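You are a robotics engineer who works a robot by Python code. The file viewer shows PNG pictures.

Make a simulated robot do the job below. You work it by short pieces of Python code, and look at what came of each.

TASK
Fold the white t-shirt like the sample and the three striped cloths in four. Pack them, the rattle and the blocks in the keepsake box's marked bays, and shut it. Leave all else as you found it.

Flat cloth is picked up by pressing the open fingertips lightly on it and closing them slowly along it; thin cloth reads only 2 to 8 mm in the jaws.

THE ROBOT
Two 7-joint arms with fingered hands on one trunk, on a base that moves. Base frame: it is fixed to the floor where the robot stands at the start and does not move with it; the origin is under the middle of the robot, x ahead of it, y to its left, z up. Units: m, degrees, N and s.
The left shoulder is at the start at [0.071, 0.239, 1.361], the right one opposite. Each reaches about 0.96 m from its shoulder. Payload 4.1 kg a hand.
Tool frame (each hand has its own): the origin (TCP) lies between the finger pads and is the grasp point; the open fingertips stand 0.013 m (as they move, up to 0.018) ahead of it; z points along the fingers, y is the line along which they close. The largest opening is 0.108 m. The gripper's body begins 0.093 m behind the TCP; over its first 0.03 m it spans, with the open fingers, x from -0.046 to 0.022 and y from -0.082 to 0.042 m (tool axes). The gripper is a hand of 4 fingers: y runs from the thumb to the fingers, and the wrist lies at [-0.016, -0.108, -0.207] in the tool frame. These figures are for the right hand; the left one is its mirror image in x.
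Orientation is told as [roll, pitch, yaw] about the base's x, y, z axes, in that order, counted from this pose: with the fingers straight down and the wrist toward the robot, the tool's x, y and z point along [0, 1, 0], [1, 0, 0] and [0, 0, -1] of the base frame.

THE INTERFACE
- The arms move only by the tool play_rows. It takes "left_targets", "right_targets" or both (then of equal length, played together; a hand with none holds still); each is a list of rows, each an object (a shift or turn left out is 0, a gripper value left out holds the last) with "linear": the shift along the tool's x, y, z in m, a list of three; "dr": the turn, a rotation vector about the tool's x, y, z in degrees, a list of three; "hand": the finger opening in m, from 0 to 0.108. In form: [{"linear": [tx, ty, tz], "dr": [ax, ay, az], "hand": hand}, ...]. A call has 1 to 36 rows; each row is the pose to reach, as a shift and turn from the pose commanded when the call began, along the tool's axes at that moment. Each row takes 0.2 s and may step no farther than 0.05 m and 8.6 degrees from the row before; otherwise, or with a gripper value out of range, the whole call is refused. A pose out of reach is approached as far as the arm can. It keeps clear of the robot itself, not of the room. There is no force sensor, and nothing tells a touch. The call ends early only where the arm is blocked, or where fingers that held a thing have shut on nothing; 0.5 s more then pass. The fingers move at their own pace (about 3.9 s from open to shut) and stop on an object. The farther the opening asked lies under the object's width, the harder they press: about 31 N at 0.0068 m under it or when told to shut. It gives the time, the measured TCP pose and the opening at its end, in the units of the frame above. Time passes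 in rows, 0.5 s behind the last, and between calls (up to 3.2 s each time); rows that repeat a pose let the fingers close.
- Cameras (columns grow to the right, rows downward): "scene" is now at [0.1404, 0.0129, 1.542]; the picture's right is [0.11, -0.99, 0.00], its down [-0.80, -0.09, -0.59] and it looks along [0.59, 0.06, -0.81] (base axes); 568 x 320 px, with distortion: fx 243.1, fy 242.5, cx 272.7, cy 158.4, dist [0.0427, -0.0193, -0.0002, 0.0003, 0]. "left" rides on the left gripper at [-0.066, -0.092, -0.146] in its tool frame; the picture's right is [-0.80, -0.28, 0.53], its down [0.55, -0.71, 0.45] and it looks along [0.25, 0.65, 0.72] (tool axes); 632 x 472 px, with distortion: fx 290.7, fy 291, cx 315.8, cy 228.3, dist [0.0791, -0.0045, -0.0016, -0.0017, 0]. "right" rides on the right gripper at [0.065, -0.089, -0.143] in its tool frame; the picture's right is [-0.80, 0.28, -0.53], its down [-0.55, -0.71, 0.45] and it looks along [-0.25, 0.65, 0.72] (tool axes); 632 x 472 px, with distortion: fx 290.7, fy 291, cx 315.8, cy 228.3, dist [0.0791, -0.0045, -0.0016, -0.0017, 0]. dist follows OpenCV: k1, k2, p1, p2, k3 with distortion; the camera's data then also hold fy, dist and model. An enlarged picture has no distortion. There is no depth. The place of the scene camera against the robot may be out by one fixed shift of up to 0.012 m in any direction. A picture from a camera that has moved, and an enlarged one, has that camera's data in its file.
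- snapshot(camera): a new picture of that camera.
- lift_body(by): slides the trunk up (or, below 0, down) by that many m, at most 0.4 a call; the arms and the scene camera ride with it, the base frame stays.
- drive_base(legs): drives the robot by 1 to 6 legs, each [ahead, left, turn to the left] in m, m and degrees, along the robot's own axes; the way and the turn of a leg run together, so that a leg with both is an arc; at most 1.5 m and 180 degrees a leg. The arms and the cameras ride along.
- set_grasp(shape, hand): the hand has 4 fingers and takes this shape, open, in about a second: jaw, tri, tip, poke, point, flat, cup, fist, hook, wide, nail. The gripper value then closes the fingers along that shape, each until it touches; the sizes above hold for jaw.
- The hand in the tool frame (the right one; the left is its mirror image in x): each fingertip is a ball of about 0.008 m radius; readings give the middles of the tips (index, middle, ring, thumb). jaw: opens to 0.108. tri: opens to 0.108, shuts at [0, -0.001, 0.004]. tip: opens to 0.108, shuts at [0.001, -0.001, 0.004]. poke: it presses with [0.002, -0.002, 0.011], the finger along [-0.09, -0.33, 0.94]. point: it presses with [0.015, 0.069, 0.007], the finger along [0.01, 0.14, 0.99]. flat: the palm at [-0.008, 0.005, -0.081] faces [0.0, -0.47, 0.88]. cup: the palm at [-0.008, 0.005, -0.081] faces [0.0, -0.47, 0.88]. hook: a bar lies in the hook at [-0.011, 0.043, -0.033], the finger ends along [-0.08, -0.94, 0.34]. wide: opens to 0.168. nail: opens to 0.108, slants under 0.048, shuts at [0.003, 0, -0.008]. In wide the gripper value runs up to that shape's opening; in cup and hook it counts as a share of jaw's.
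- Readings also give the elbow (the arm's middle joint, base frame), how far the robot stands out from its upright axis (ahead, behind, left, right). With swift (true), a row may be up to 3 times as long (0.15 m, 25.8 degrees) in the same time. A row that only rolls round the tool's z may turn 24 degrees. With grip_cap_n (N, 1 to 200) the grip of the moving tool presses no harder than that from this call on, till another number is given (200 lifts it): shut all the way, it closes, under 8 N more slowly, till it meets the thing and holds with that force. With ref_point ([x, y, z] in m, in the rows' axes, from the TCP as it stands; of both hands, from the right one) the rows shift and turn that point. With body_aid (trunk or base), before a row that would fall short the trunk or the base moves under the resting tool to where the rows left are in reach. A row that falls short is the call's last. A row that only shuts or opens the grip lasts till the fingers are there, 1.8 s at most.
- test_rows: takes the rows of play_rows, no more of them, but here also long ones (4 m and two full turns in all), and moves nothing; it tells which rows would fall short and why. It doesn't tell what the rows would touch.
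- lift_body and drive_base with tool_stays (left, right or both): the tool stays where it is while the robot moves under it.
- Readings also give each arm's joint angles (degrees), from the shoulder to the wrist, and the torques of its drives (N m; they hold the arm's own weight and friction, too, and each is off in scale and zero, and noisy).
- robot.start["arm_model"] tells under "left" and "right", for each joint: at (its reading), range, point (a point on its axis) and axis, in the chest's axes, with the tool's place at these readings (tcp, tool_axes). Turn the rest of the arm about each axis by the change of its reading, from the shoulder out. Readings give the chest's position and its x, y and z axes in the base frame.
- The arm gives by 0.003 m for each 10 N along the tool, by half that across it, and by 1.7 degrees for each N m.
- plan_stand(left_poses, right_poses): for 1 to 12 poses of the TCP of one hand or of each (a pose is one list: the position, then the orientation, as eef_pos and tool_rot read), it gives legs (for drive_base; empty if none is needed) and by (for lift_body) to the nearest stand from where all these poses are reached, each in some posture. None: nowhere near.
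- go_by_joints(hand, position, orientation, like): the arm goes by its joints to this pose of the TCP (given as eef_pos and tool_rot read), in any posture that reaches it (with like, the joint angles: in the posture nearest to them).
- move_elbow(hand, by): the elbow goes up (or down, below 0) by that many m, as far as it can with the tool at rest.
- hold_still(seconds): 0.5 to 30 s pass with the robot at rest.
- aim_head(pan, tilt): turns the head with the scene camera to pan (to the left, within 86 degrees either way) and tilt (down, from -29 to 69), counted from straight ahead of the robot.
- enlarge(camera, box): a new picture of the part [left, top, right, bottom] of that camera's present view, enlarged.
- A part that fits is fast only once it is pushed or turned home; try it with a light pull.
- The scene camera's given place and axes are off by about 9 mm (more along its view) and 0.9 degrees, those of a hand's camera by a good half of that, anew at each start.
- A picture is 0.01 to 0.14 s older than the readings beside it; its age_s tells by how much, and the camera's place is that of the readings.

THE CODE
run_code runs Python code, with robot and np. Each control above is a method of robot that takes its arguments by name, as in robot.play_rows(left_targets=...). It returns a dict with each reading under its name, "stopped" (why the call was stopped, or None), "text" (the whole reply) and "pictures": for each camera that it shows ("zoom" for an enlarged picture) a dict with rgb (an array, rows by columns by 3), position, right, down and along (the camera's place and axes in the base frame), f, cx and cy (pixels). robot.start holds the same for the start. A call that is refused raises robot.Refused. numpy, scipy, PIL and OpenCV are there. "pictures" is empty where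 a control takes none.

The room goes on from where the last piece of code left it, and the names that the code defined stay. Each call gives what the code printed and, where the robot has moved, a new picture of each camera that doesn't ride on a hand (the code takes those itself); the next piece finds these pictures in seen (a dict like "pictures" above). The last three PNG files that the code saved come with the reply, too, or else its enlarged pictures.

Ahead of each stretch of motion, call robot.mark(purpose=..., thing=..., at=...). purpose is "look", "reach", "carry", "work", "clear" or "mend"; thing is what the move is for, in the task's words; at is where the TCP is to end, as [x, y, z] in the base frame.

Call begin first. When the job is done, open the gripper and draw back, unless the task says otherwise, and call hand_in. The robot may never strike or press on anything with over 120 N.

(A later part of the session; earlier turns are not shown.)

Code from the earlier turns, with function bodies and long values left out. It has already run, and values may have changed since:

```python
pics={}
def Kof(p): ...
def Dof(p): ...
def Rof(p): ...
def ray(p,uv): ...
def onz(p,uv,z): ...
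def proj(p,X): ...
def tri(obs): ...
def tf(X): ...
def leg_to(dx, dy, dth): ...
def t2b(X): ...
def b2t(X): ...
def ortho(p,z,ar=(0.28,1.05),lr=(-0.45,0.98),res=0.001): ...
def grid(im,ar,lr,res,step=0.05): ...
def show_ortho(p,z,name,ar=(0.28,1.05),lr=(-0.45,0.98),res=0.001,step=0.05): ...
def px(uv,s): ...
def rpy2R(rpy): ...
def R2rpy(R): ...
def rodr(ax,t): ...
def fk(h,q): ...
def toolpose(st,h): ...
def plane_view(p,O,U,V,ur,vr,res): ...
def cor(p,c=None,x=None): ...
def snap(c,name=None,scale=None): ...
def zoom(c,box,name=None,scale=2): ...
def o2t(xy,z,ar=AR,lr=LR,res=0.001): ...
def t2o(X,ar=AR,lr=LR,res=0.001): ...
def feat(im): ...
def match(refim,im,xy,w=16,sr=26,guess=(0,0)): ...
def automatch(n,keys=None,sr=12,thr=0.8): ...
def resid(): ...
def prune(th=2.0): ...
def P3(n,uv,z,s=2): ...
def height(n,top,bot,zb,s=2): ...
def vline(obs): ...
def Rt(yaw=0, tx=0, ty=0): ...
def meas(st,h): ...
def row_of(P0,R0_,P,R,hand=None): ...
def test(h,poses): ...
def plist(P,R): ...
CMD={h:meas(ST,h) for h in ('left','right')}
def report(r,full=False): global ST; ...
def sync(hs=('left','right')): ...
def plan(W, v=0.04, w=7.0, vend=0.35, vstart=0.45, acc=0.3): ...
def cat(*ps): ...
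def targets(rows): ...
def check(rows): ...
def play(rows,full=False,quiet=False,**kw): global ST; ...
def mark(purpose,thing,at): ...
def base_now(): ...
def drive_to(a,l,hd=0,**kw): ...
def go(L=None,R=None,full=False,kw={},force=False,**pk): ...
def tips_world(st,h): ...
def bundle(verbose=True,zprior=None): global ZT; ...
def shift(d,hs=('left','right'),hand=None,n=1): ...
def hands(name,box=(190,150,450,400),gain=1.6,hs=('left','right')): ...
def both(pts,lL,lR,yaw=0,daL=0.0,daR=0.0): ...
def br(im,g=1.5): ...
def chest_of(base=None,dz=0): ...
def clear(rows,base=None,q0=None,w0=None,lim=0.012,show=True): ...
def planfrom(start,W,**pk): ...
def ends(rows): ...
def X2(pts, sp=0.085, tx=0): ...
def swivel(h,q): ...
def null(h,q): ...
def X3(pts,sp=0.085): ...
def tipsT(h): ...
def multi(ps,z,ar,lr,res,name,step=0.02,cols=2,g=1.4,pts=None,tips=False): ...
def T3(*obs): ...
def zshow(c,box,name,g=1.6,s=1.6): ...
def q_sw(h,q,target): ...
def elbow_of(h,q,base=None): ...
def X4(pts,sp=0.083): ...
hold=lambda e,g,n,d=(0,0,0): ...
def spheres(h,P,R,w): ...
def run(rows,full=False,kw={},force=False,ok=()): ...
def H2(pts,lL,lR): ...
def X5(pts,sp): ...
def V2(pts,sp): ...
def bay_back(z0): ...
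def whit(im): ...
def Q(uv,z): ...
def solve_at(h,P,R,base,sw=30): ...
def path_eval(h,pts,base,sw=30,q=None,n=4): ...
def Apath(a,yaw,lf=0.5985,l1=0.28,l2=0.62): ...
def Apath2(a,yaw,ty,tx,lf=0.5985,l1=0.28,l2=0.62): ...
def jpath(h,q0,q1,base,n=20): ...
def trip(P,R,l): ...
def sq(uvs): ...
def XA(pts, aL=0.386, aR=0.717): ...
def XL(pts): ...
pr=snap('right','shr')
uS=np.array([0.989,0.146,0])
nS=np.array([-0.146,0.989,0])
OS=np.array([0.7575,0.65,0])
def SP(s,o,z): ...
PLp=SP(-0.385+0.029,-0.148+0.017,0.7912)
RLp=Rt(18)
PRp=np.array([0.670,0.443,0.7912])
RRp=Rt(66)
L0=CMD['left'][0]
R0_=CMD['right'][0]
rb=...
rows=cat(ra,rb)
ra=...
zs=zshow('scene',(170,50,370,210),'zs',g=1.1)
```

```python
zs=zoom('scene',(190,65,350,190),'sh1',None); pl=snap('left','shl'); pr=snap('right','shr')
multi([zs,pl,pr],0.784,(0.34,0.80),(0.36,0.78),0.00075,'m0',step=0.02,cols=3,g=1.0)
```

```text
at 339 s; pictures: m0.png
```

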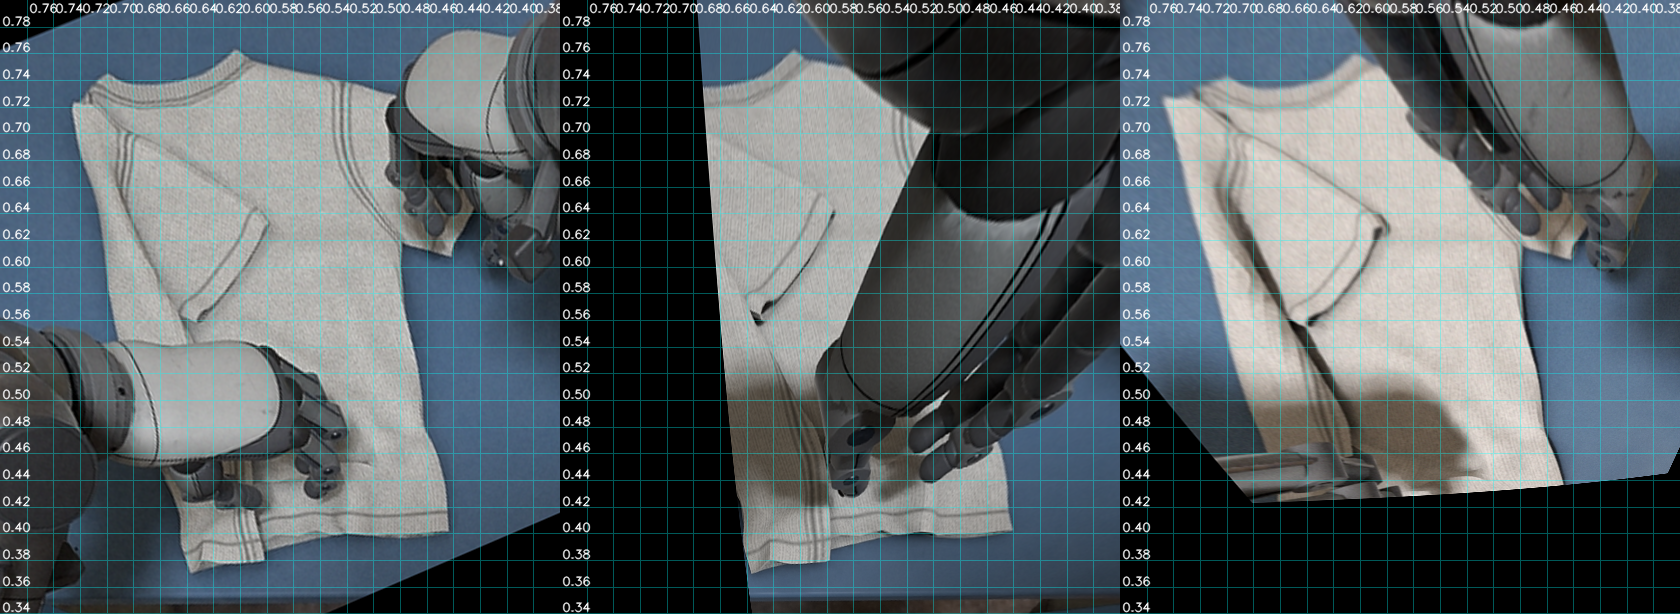

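```python
PLp=np.array([0.429,0.4635,0.7912]); RLp=Rt(14)
PRp=np.array([0.669,0.443,0.7912]); RRp=Rt(66)
mark('reach','white t-shirt',PRp)
rows=plan({'left':[(PLp+[-0.005,0.035,0.05],Rt(-22),0.029),(PLp+[0,0.002,0.026],RLp,None),(PLp,RLp,None)],
         'right':[(PRp+[-0.03,-0.008,0.052],Rt(62),0.029),(PRp+[0,0,0.026],RRp,None),(PRp,RRp,None)]},v=0.03,w=7.5,vend=0.2)
r=run(rows,True)
print(tipsT('left'),tipsT('right'))
hands('h0',(160,200,420,420),gain=1.3)
```

```text
close {}
L [0.4294 0.4631 0.794 ] err mm [ 0.4 -0.4  2.8] deg [-0.1 -0.2  0.2] w 0.0295 elbow [0.03 0.61 0.92]
   q [0.0, 7.8, -61.9, 111.7, -25.2, -81.1, 51.1] tau [2.17, -3.47, -0.77, 5.75, -0.57, 0.05, 0.07] 
   tips [[-0.0076, 0.022, 0.0045], [0.0099, 0.0218, 0.0042], [0.0274, 0.0222, 0.0005], [0.0008, -0.0215, 0.0032]]
R [0.6691 0.442  0.7938] err mm [ 0.1 -1.   2.6] deg [-0.1 -0.2  0.2] w 0.0302 elbow [0.48 0.03 1.03]
   q [26.2, 38.5, -50.9, 101.1, 34.9, -50.8, 15.2] tau [14.27, 7.98, 5.04, 3.74, -0.66, 0.02, -0.04] 
   tips [[0.0095, 0.0206, 0.0043], [-0.0107, 0.0216, 0.0041], [-0.0284, 0.022, 0.0007], [-0.0011, -0.0232, 0.0026]]
base [0.065 0.333] 24.3 chest z 1.2998 out [0.67, 0.29, 0.34, 0.53] t 342.4
[[0.4526 0.461  0.7896]
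 [0.4482 0.4779 0.7898]
 [0.4444 0.495  0.7934]
 [0.4083 0.4587 0.7908]] [[0.6689 0.4647 0.7895]
 [0.6877 0.4573 0.7898]
 [0.704  0.4504 0.7932]
 [0.6606 0.4204 0.7912]]
at 342 s; pictures: scene, h0.png
```

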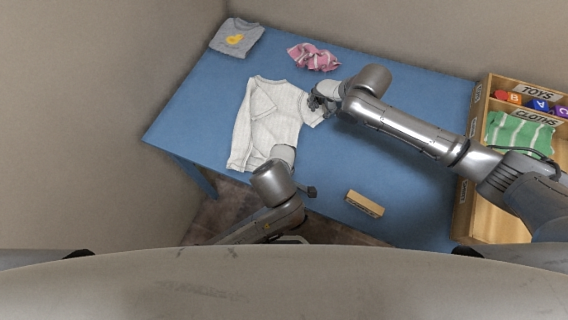

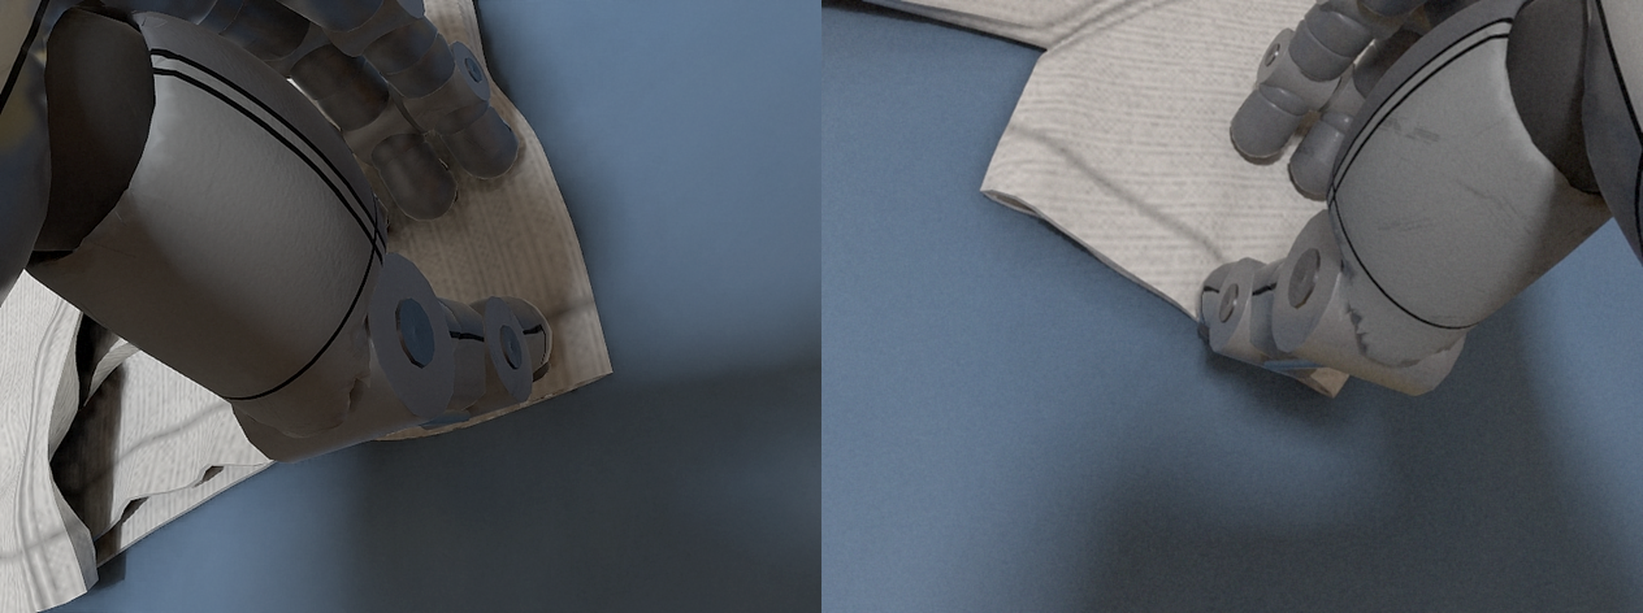

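```python
mark('work','white t-shirt',(0.643,0.613,0.812))
def pinch_rows(ds,n=5):
    return {h:[(CMD[h][0]+np.array(d)*min(1,(i+1)/n),CMD[h][1],0) for i in range(n)] for h,d in ds.items()}
r=play(pinch_rows({'left':RLp[:,1]*0.012,'right':RRp[:,1]*0.013}),quiet=True)
r=play(shift((0,0,0),hand=0,n=1),True)
PL0=CMD['left'][0]; PR0=CMD['right'][0]
rows=plan({'left':[(PL0+[-0.004,-0.008,0.03],Rt(14,-4),None)],'right':[(PR0+[-0.003,0.012,0.045],Rt(70,0,-3),None)]},v=0.016)
r=run(rows,True)
zs=zshow('scene',(190,65,350,190),'zs',g=1.1)
hands('h0',(100,130,500,460),gain=1.3)
```

```text
L [0.4415 0.4652 0.7946] err mm [ 0.8 -1.2  3.4] deg [-0.1 -0.1  0.1] w 0.0 elbow [0.04 0.61 0.92]
   q [1.4, 7.0, -60.8, 110.5, -24.1, -81.1, 50.6] tau [2.1, -3.4, 0.08, 4.85, -0.42, -0.06, 0.03] 
   tips [[-0.0111, 0.0018, 0.0034], [0.009, 0.0039, 0.0047], [0.0277, -0.0001, 0.0013], [-0.0003, -0.0111, 0.0036]]
R [0.6743 0.4542 0.794 ] err mm [ 0.  -0.7  2.8] deg [ 0.  -0.2  0.2] w 0.0 elbow [0.49 0.05 1.03]
   q [27.6, 37.0, -51.3, 99.2, 35.2, -51.0, 15.1] tau [14.34, 6.72, 5.1, 3.78, -0.57, 0.36, -0.07] 
   tips [[0.0092, 0.002, 0.0042], [-0.0122, 0.0, 0.0038], [-0.0273, -0.0001, 0.0001], [0.0018, -0.0102, 0.0033]]
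base [0.065 0.333] 24.3 chest z 1.2995 out [0.67, 0.29, 0.33, 0.52] t 344.6
close {}
L [0.4371 0.4582 0.8209] err mm [ 0.4 -0.2 -0.3] deg [-0.2  0.3  0. ] w 0.0 elbow [0.05 0.62 0.92]
   q [3.2, 9.1, -62.8, 116.0, -21.2, -84.2, 53.7] tau [6.48, -5.91, 0.87, 7.98, -1.32, 0.49, 0.01] 
   tips [[-0.0111, 0.0018, 0.0034], [0.0071, 0.0038, 0.0053], [0.0277, -0.0001, 0.0013], [-0.0008, -0.0117, 0.004]]
R [0.671  0.4651 0.8361] err mm [-0.3 -1.8 -0.1] deg [ 0.3 -0.1 -0. ] w 0.0 elbow [0.51 0.05 1.06]
   q [33.1, 38.9, -52.2, 103.3, 41.7, -58.1, 13.9] tau [19.33, 7.0, 7.99, 5.16, -1.08, 0.85, -0.02] 
   tips [[0.0089, 0.0031, 0.0053], [-0.0109, -0.0001, 0.0038], [-0.0273, -0.0001, 0.0001], [0.0006, -0.008, 0.0033]]
base [0.065 0.333] 24.3 chest z 1.3002 out [0.67, 0.29, 0.35, 0.52] t 346.1
at 346 s; pictures: scene, zs.png, h0.png
```

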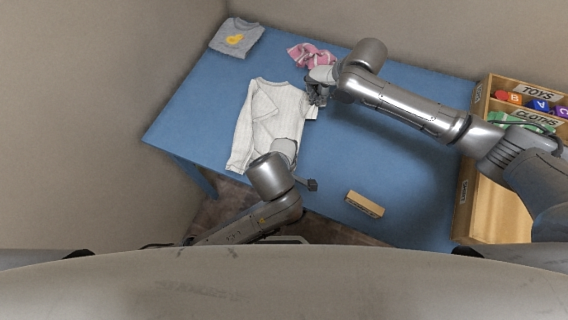

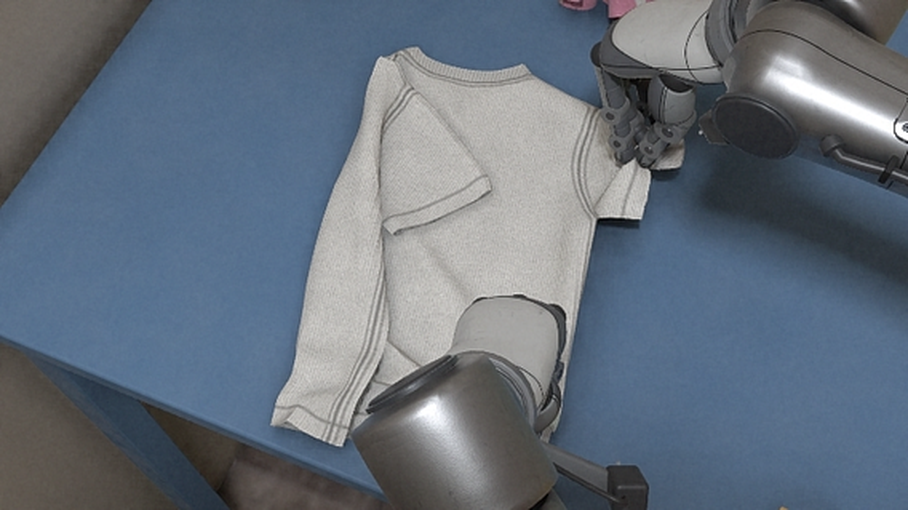

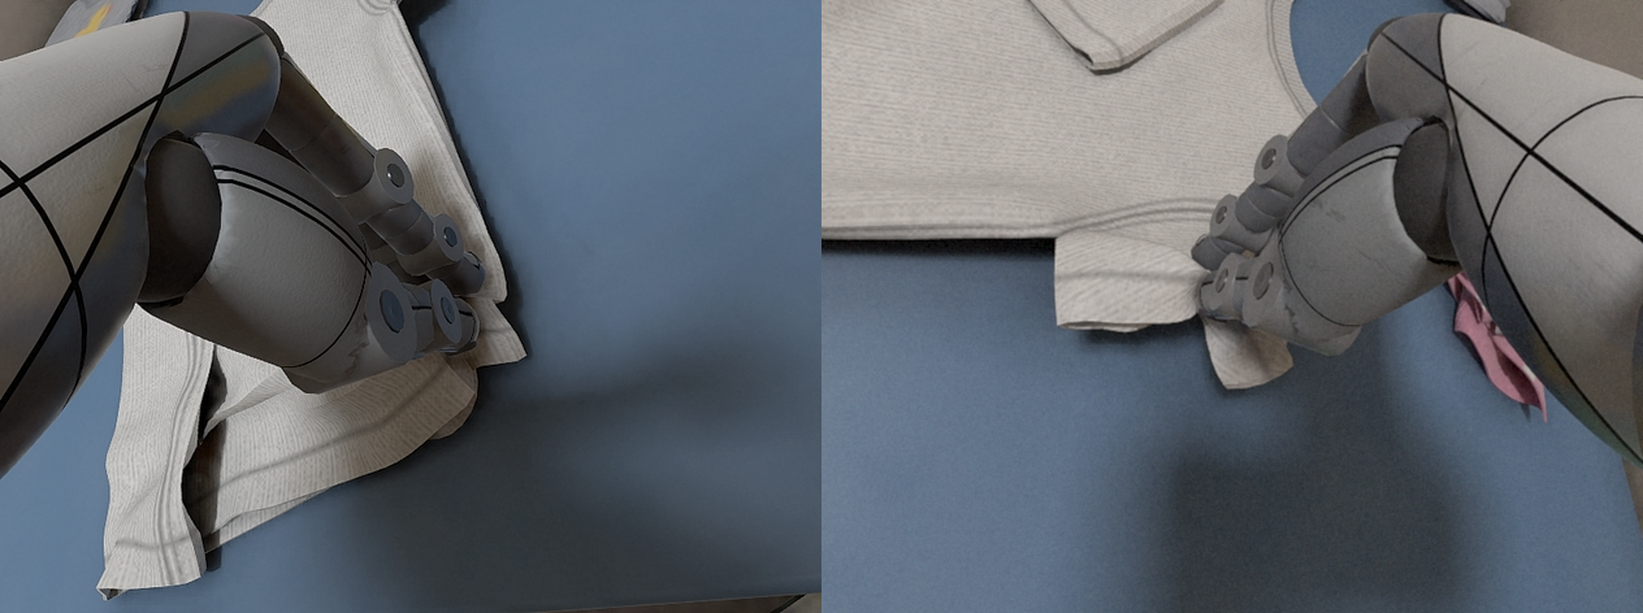

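```python
pl=snap('left','shl'); pr=snap('right','shr')
multi([pics['zs'],pl,pr],0.786,(0.34,0.80),(0.36,0.78),0.00075,'m0',step=0.02,cols=3,g=1.0,tips=True)
zshow('left',(230,260,390,400),'zl2',g=1.8)
```

```text
at 346 s; pictures: m0.png, zl2.png
```

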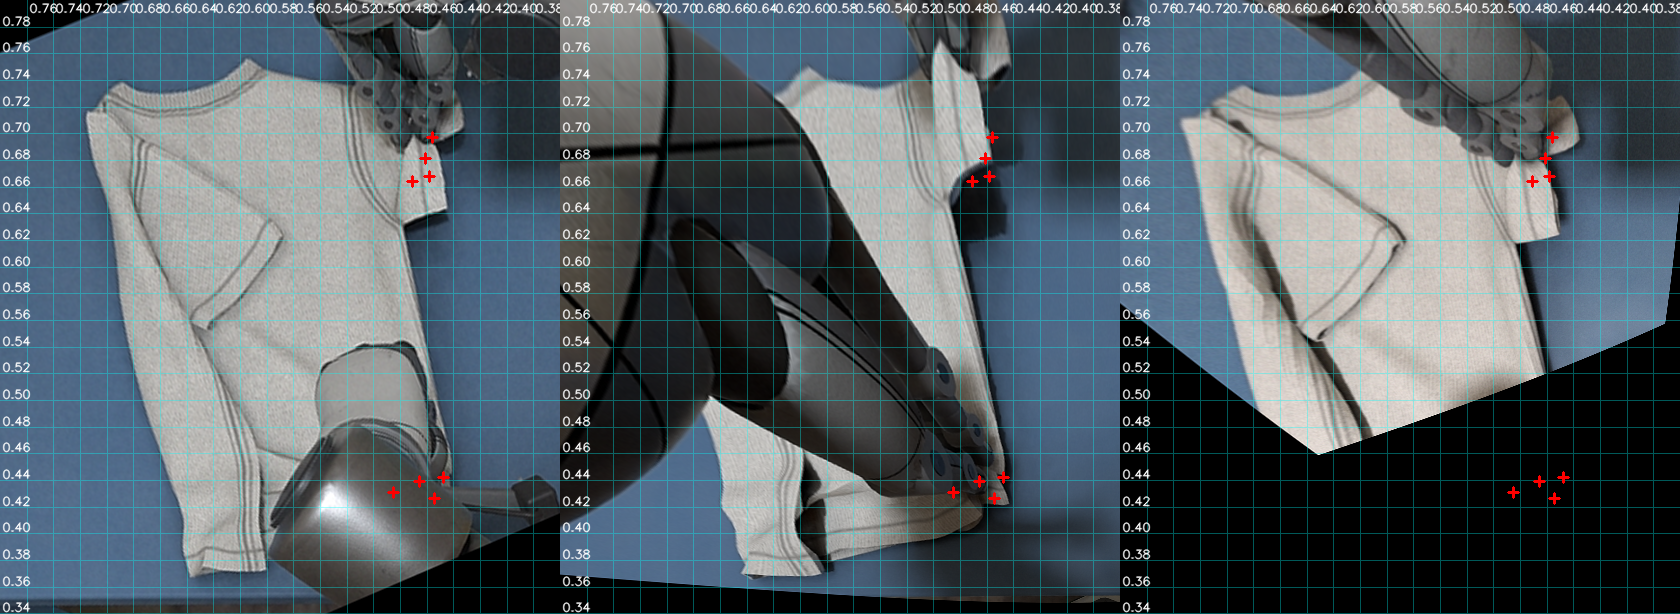

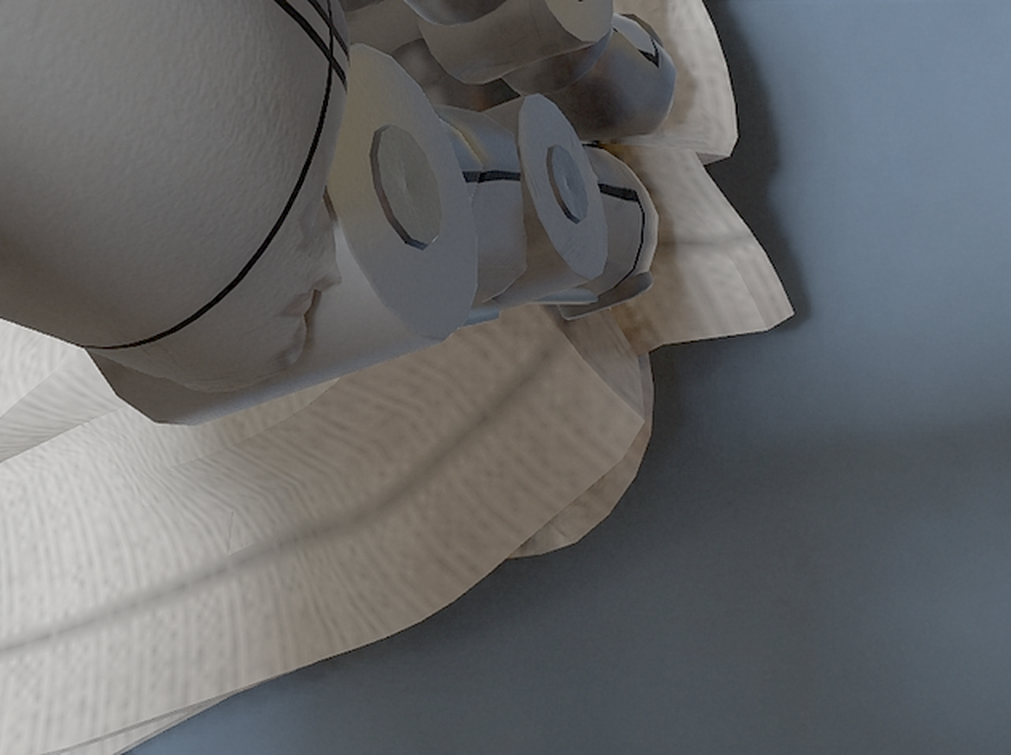

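```python
n_=np.array([-0.242,0.97,0]); F=np.array([0.653,0.535,0.80])
def arcp(F,r,th): return F-n_*r*np.cos(np.radians(th))+np.array([0,0,r*np.sin(np.radians(th))])
W={'right':[(arcp(F,0.083,60),Rt(74,0,-10),None),(arcp(F,0.083,95),Rt(78,0,-18),None),(arcp(F,0.082,130),Rt(82,0,-27),None),(arcp(F,0.079,168),Rt(84,0,-35),None)],
   'left':[((0.434,0.472,0.838),Rt(14,-10),None),((0.429,0.498,0.845),Rt(14,-18),None),((0.423,0.525,0.836),Rt(14,-27),None),((0.418,0.544,0.81),Rt(14,-35),None)]}
rows=plan(W,v=0.018,w=5,vend=0.3); print(check(rows)); clear(rows,lim=0.03)
r=run(rows,True)
zs=zshow('scene',(190,65,350,190),'zs',g=1.1)
hands('h0',(100,130,500,460),gain=1.3)
```

```text
(14, ['every row is in reach'])
right ik worst [0.    0.022 0.   ] q end [ 61.   7. -68.  57.  60. -78.   0.] elbow end [0.53 0.33 1.12] l range [0.06 0.33]
left ik worst [0.    0.025 0.   ] q end [ -6.  28. -44. 122.  15. -49.  51.] elbow end [-0.05  0.72  0.95] l range [0.62 0.72]
close: {('right', 'table'): (0.027, 13, 7), ('left', 'table'): (0.017, 13, 10)}
close {}
L [0.4182 0.5439 0.8101] err mm [ 0.2 -0.1  0.1] deg [-0.2  0.   0.1] w 0.0 elbow [-0.05  0.72  0.95]
   q [-4.9, 28.9, -45.1, 122.6, 13.2, -48.3, 53.4] tau [5.51, 1.92, 2.05, 8.75, -0.99, 0.79, 0.11] 
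   tips [[-0.0111, 0.0018, 0.0034], [0.0071, 0.0038, 0.0053], [0.0277, -0.0001, 0.0013], [-0.0008, -0.0117, 0.004]]
R [0.6343 0.6093 0.8163] err mm [-0.  -0.6 -0.1] deg [0.  0.  0.2] w 0.0 elbow [0.53 0.32 1.12]
   q [60.4, 7.8, -67.4, 59.3, 59.1, -78.8, 0.8] tau [24.94, 2.36, 6.39, 3.4, -1.0, 0.11, -0.04] 
   tips [[0.0103, 0.0032, 0.0052], [-0.0104, 0.0016, 0.0031], [-0.0273, -0.0001, 0.0001], [0.0007, -0.0078, 0.0036]]
base [0.065 0.333] 24.3 chest z 1.2999 out [0.72, 0.29, 0.49, 0.31] t 350.2
at 350 s; pictures: scene, zs.png, h0.png
```

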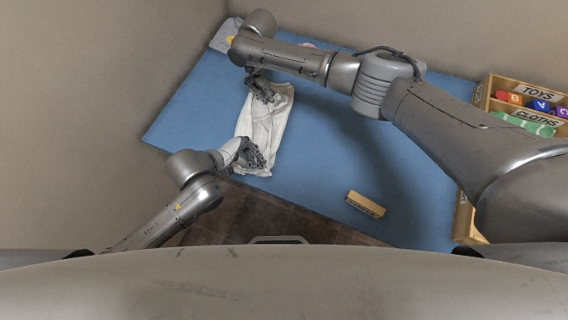

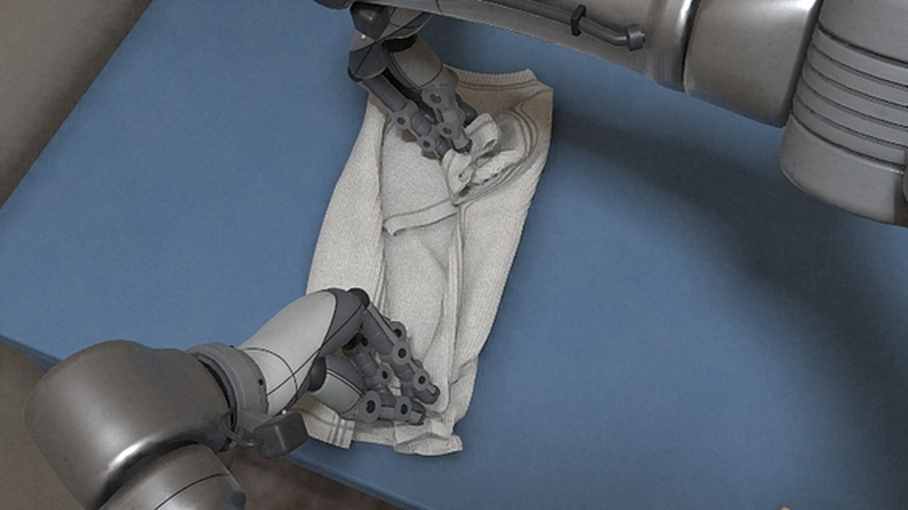

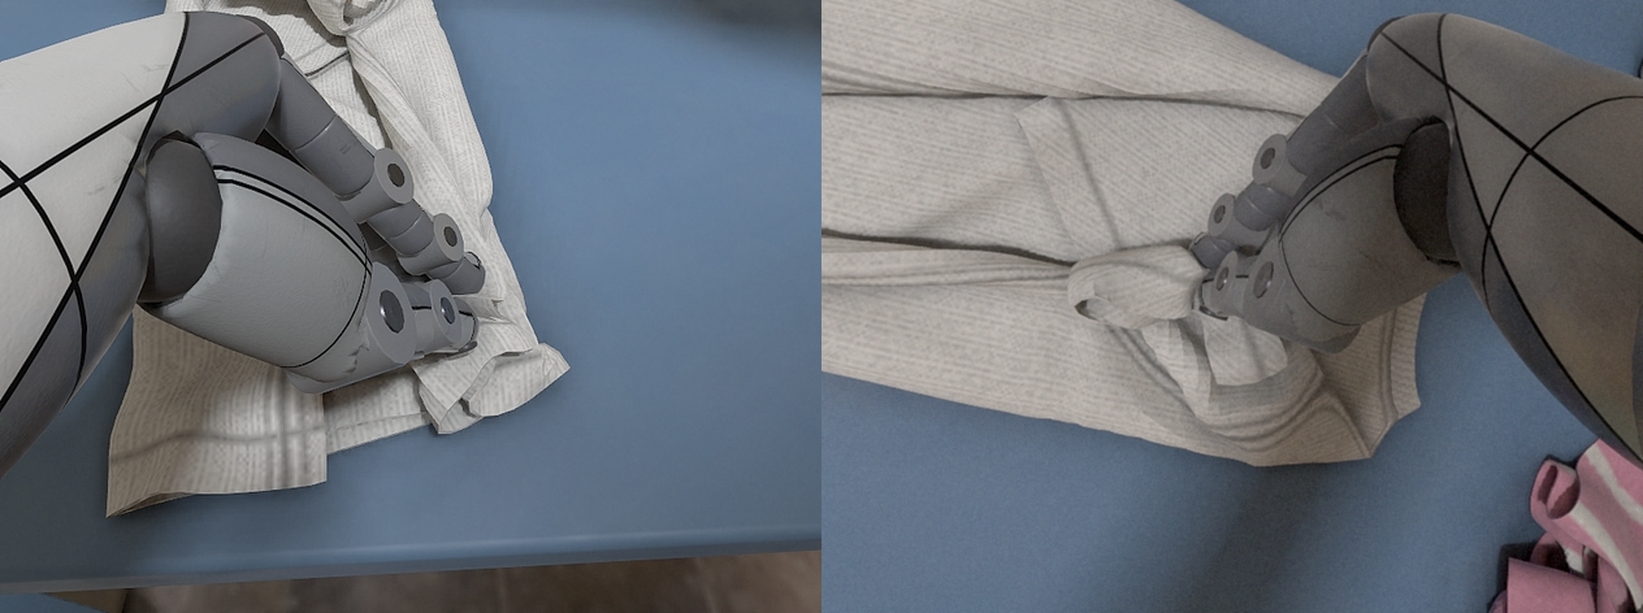

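```python
pl=snap('left','shl'); pr=snap('right','shr')
multi([pics['zs'],pl,pr],0.79,(0.34,0.80),(0.42,0.76),0.00062,'m0',step=0.02,cols=3,g=1.0,tips=True)
zshow('scene',(240,80,300,125),'zs2',g=1.2)
zshow('left',(290,240,430,390),'zl2',g=1.5)
```

```text
at 350 s; pictures: m0.png, zs2.png, zl2.png
```

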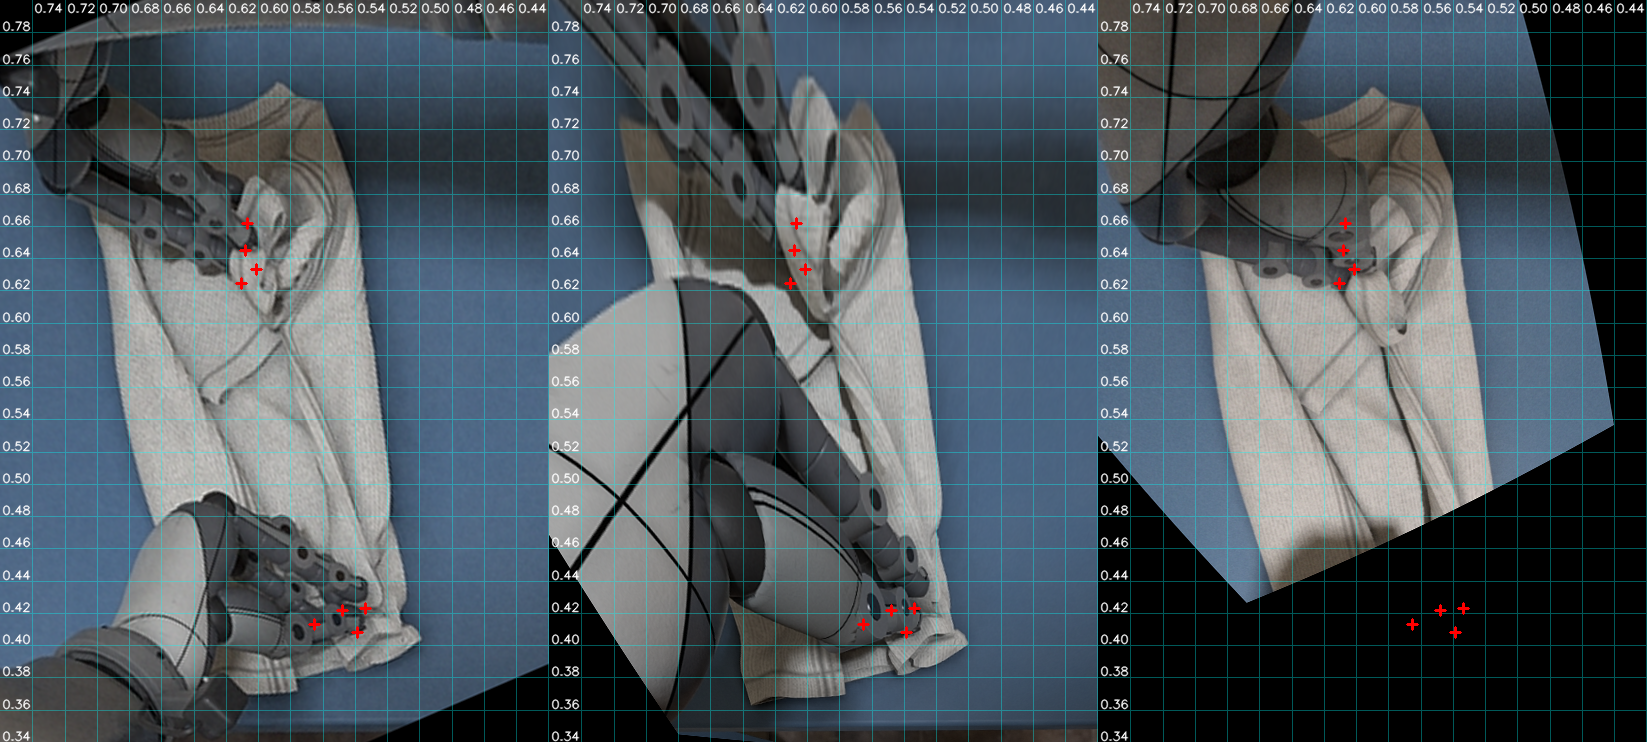

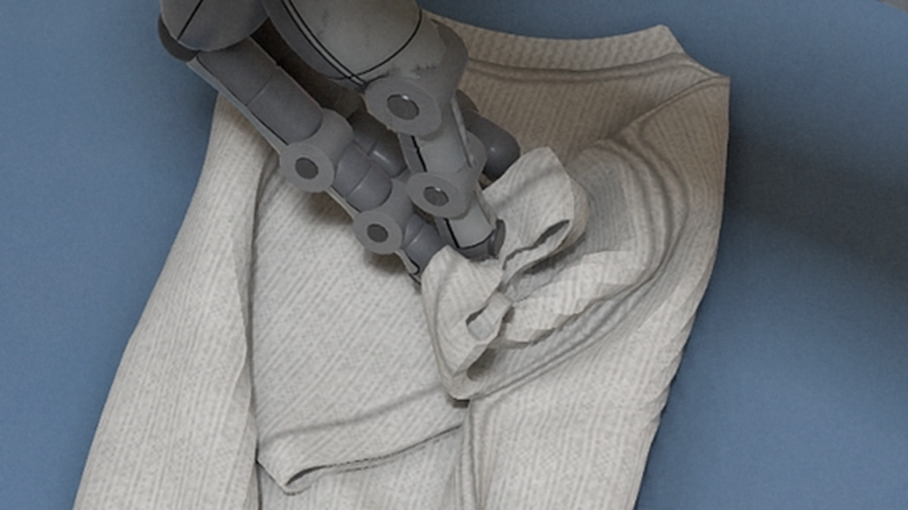

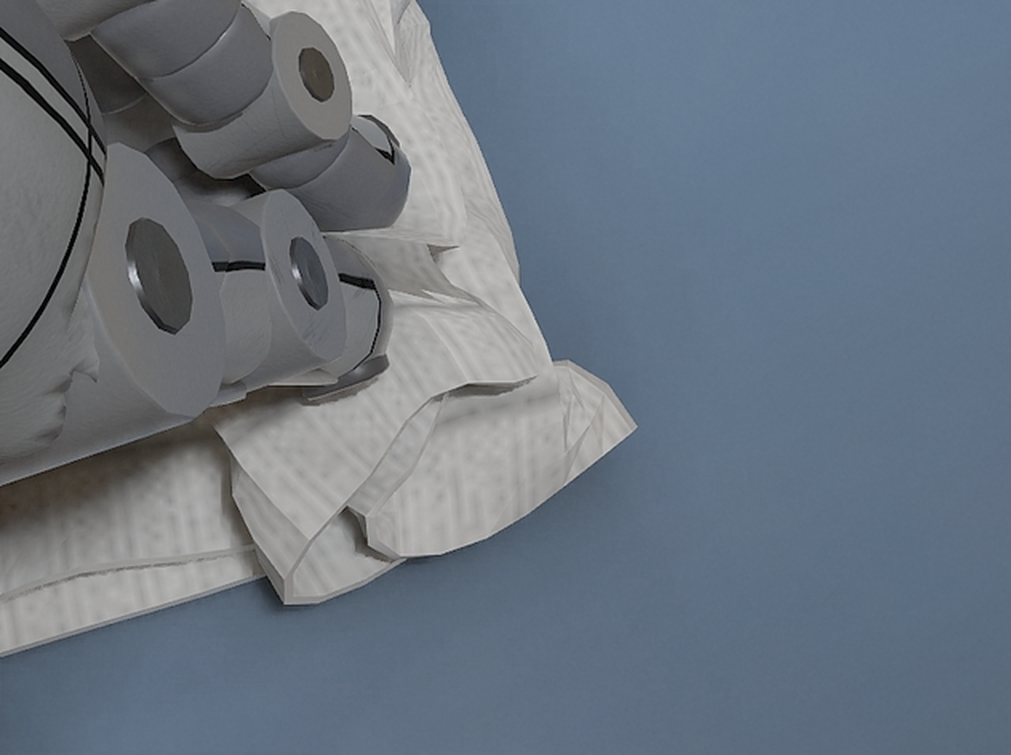

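```python
PL0=CMD['left'][0]; PR0=CMD['right'][0]
mark('clear','white t-shirt',PR0+n_*0.07+[0,0,0.05])
ra={'right':[(PR0+n_*0.003*(i+1),Rt(84,0,-35+3.5*(i+1)),0.04) for i in range(7)],
    'left':[(PL0+n_*0.002*(i+1),Rt(14,-35+1.5*(i+1)),0.036) for i in range(7)]}
rb=planfrom(ends(ra),{'right':[(PR0+n_*0.06+[0,0,0.002],Rt(84,0,-4),None),(PR0+n_*0.075+[0,0,0.045],Rt(80,0,0),None)],
    'left':[(PL0+n_*0.035+[0,0,0.008],Rt(12,-20),None),(PL0+n_*0.055+[0,0,0.05],Rt(5,-12),None)]},v=0.018,vstart=0.6)
rows=cat(ra,rb); r=run(rows)
zs=zshow('scene',(190,65,350,190),'zs',g=1.1)
hands('h0',(100,130,500,460),gain=1.3)
```

```text
close {}
L [0.4053 0.5974 0.8602] err mm [0.6 0.  0.2] deg [-0.3 -0.2 -0.1] w 0.0366 elbow [-0.01  0.78  0.98]
R [0.6161 0.6813 0.8612] err mm [-0.  -1.4 -0.2] deg [-0.  -0.3 -0.2] w 0.0415 elbow [0.52 0.24 1.06]
base [0.065 0.333] 24.3 chest z 1.2992 out [0.71, 0.29, 0.52, 0.35] t 353.5
at 353 s; pictures: scene, zs.png, h0.png
```

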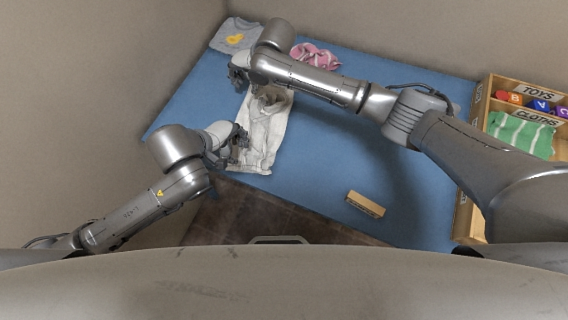

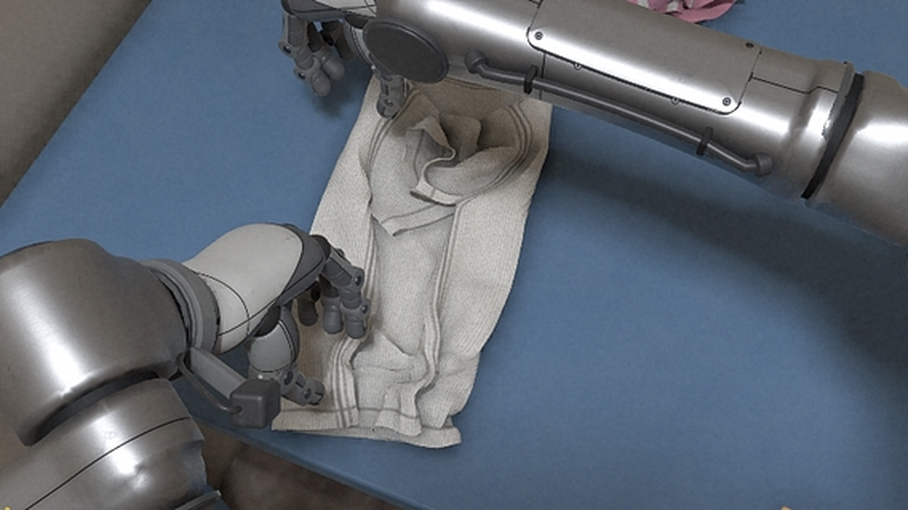

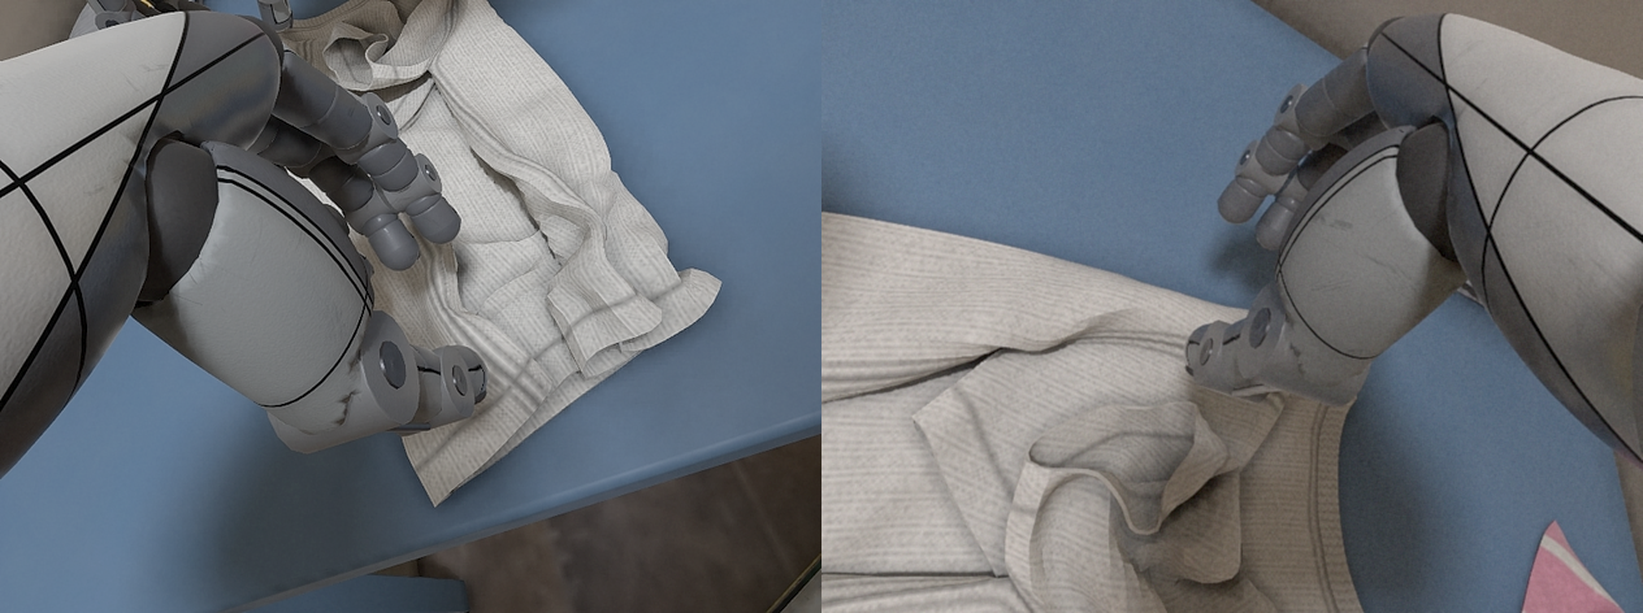

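```python
pl=snap('left','shl'); pr=snap('right','shr')
multi([pics['zs'],pl,pr],0.79,(0.34,0.80),(0.42,0.76),0.00062,'m0',step=0.02,cols=3,g=1.2,tips=True)
zshow('scene',(245,80,300,120),'zs2',g=1.5)
zshow('right',(130,300,350,470),'zr',g=1.5)
```

```text
at 353 s; pictures: m0.png, zs2.png, zr.png
```

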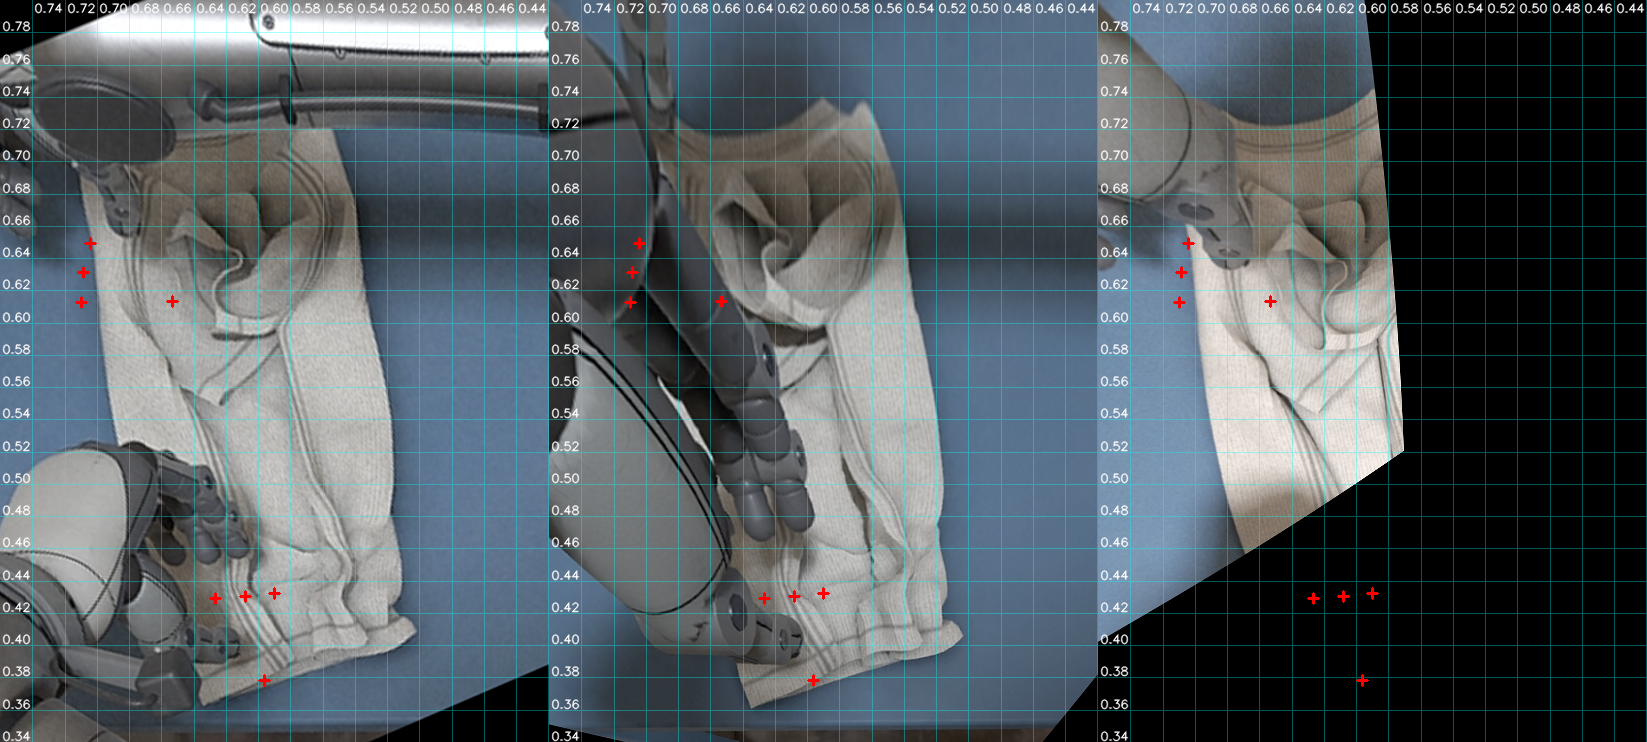

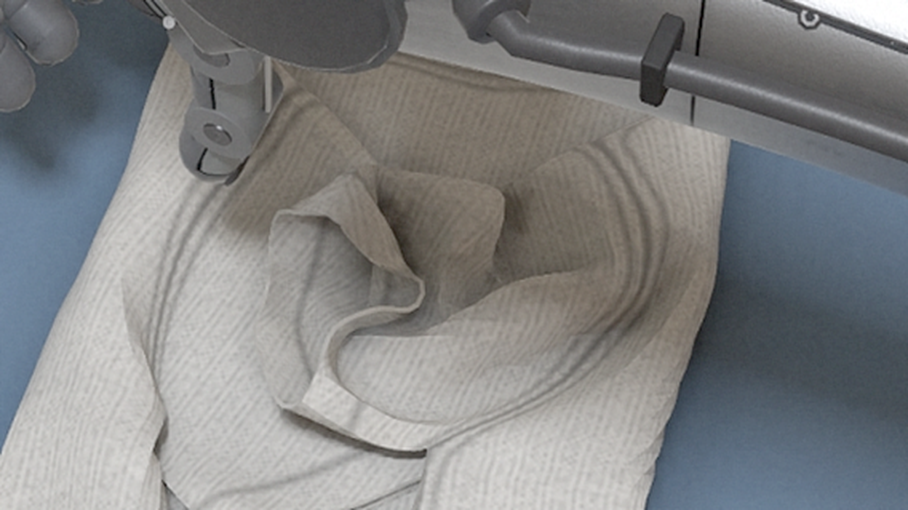

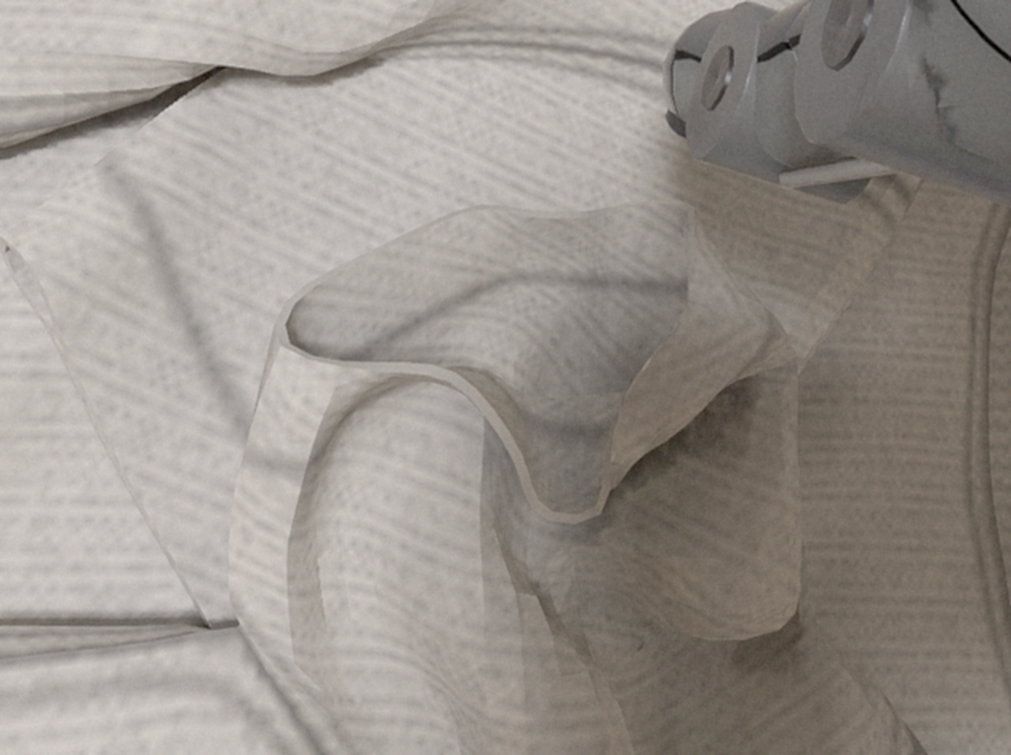

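```python
mark('work','white t-shirt',(0.625,0.662,0.807))
Rs=Rt(72,0,-15)
W={'right':[((0.635,0.60,0.858),Rt(75,0,-10),0.022),((0.641,0.578,0.83),Rs,None),((0.64,0.586,0.808),Rs,None),((0.633,0.625,0.807),Rs,None),((0.625,0.662,0.807),Rs,None),((0.615,0.668,0.835),Rs,None),((0.55,0.58,0.865),Rt(50,0,-5),0.03)]}
rows=plan(W,v=0.02,w=6,vend=0.5)
n=len(rows['right']); rl=plan({'left':[((0.40,0.64,0.86),Rt(-12),0.03)]},v=0.008,w=3)['left']
rows['left']=rl+[rl[-1]]*(n-len(rl)); print(n,len(rl)); clear(rows,lim=0.03)
r=run(rows)
zs=zshow('scene',(190,65,350,190),'zs',g=1.1)
hands('h0',(20,20,620,460),gain=1.3)
```

```text
21 9
right ik worst [0.    0.013 1.   ] q end [ 35.  20. -61. 108.  17. -81.  50.] elbow end [0.49 0.17 1.01] l range [0.17 0.29]
left ik worst [0.    0.022 2.   ] q end [ 10.  45. -51. 134.  15. -67.  33.] elbow end [0.   0.84 1.02] l range [0.79 0.84]
close: {('right', 'table'): (0.026, 11, 7)}
close {}
L [0.4    0.6394 0.8596] err mm [-0.  -0.6 -0.4] deg [-0.1  0.  -0.3] w 0.0311 elbow [0.   0.84 1.02]
R [0.5502 0.5784 0.8656] err mm [ 0.2 -1.6  0.6] deg [-0.1 -0.2 -0.1] w 0.0283 elbow [0.48 0.17 1.01]
base [0.065 0.333] 24.3 chest z 1.2999 out [0.62, 0.29, 0.57, 0.39] t 358.2
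at 358 s; pictures: scene, zs.png, h0.png
```

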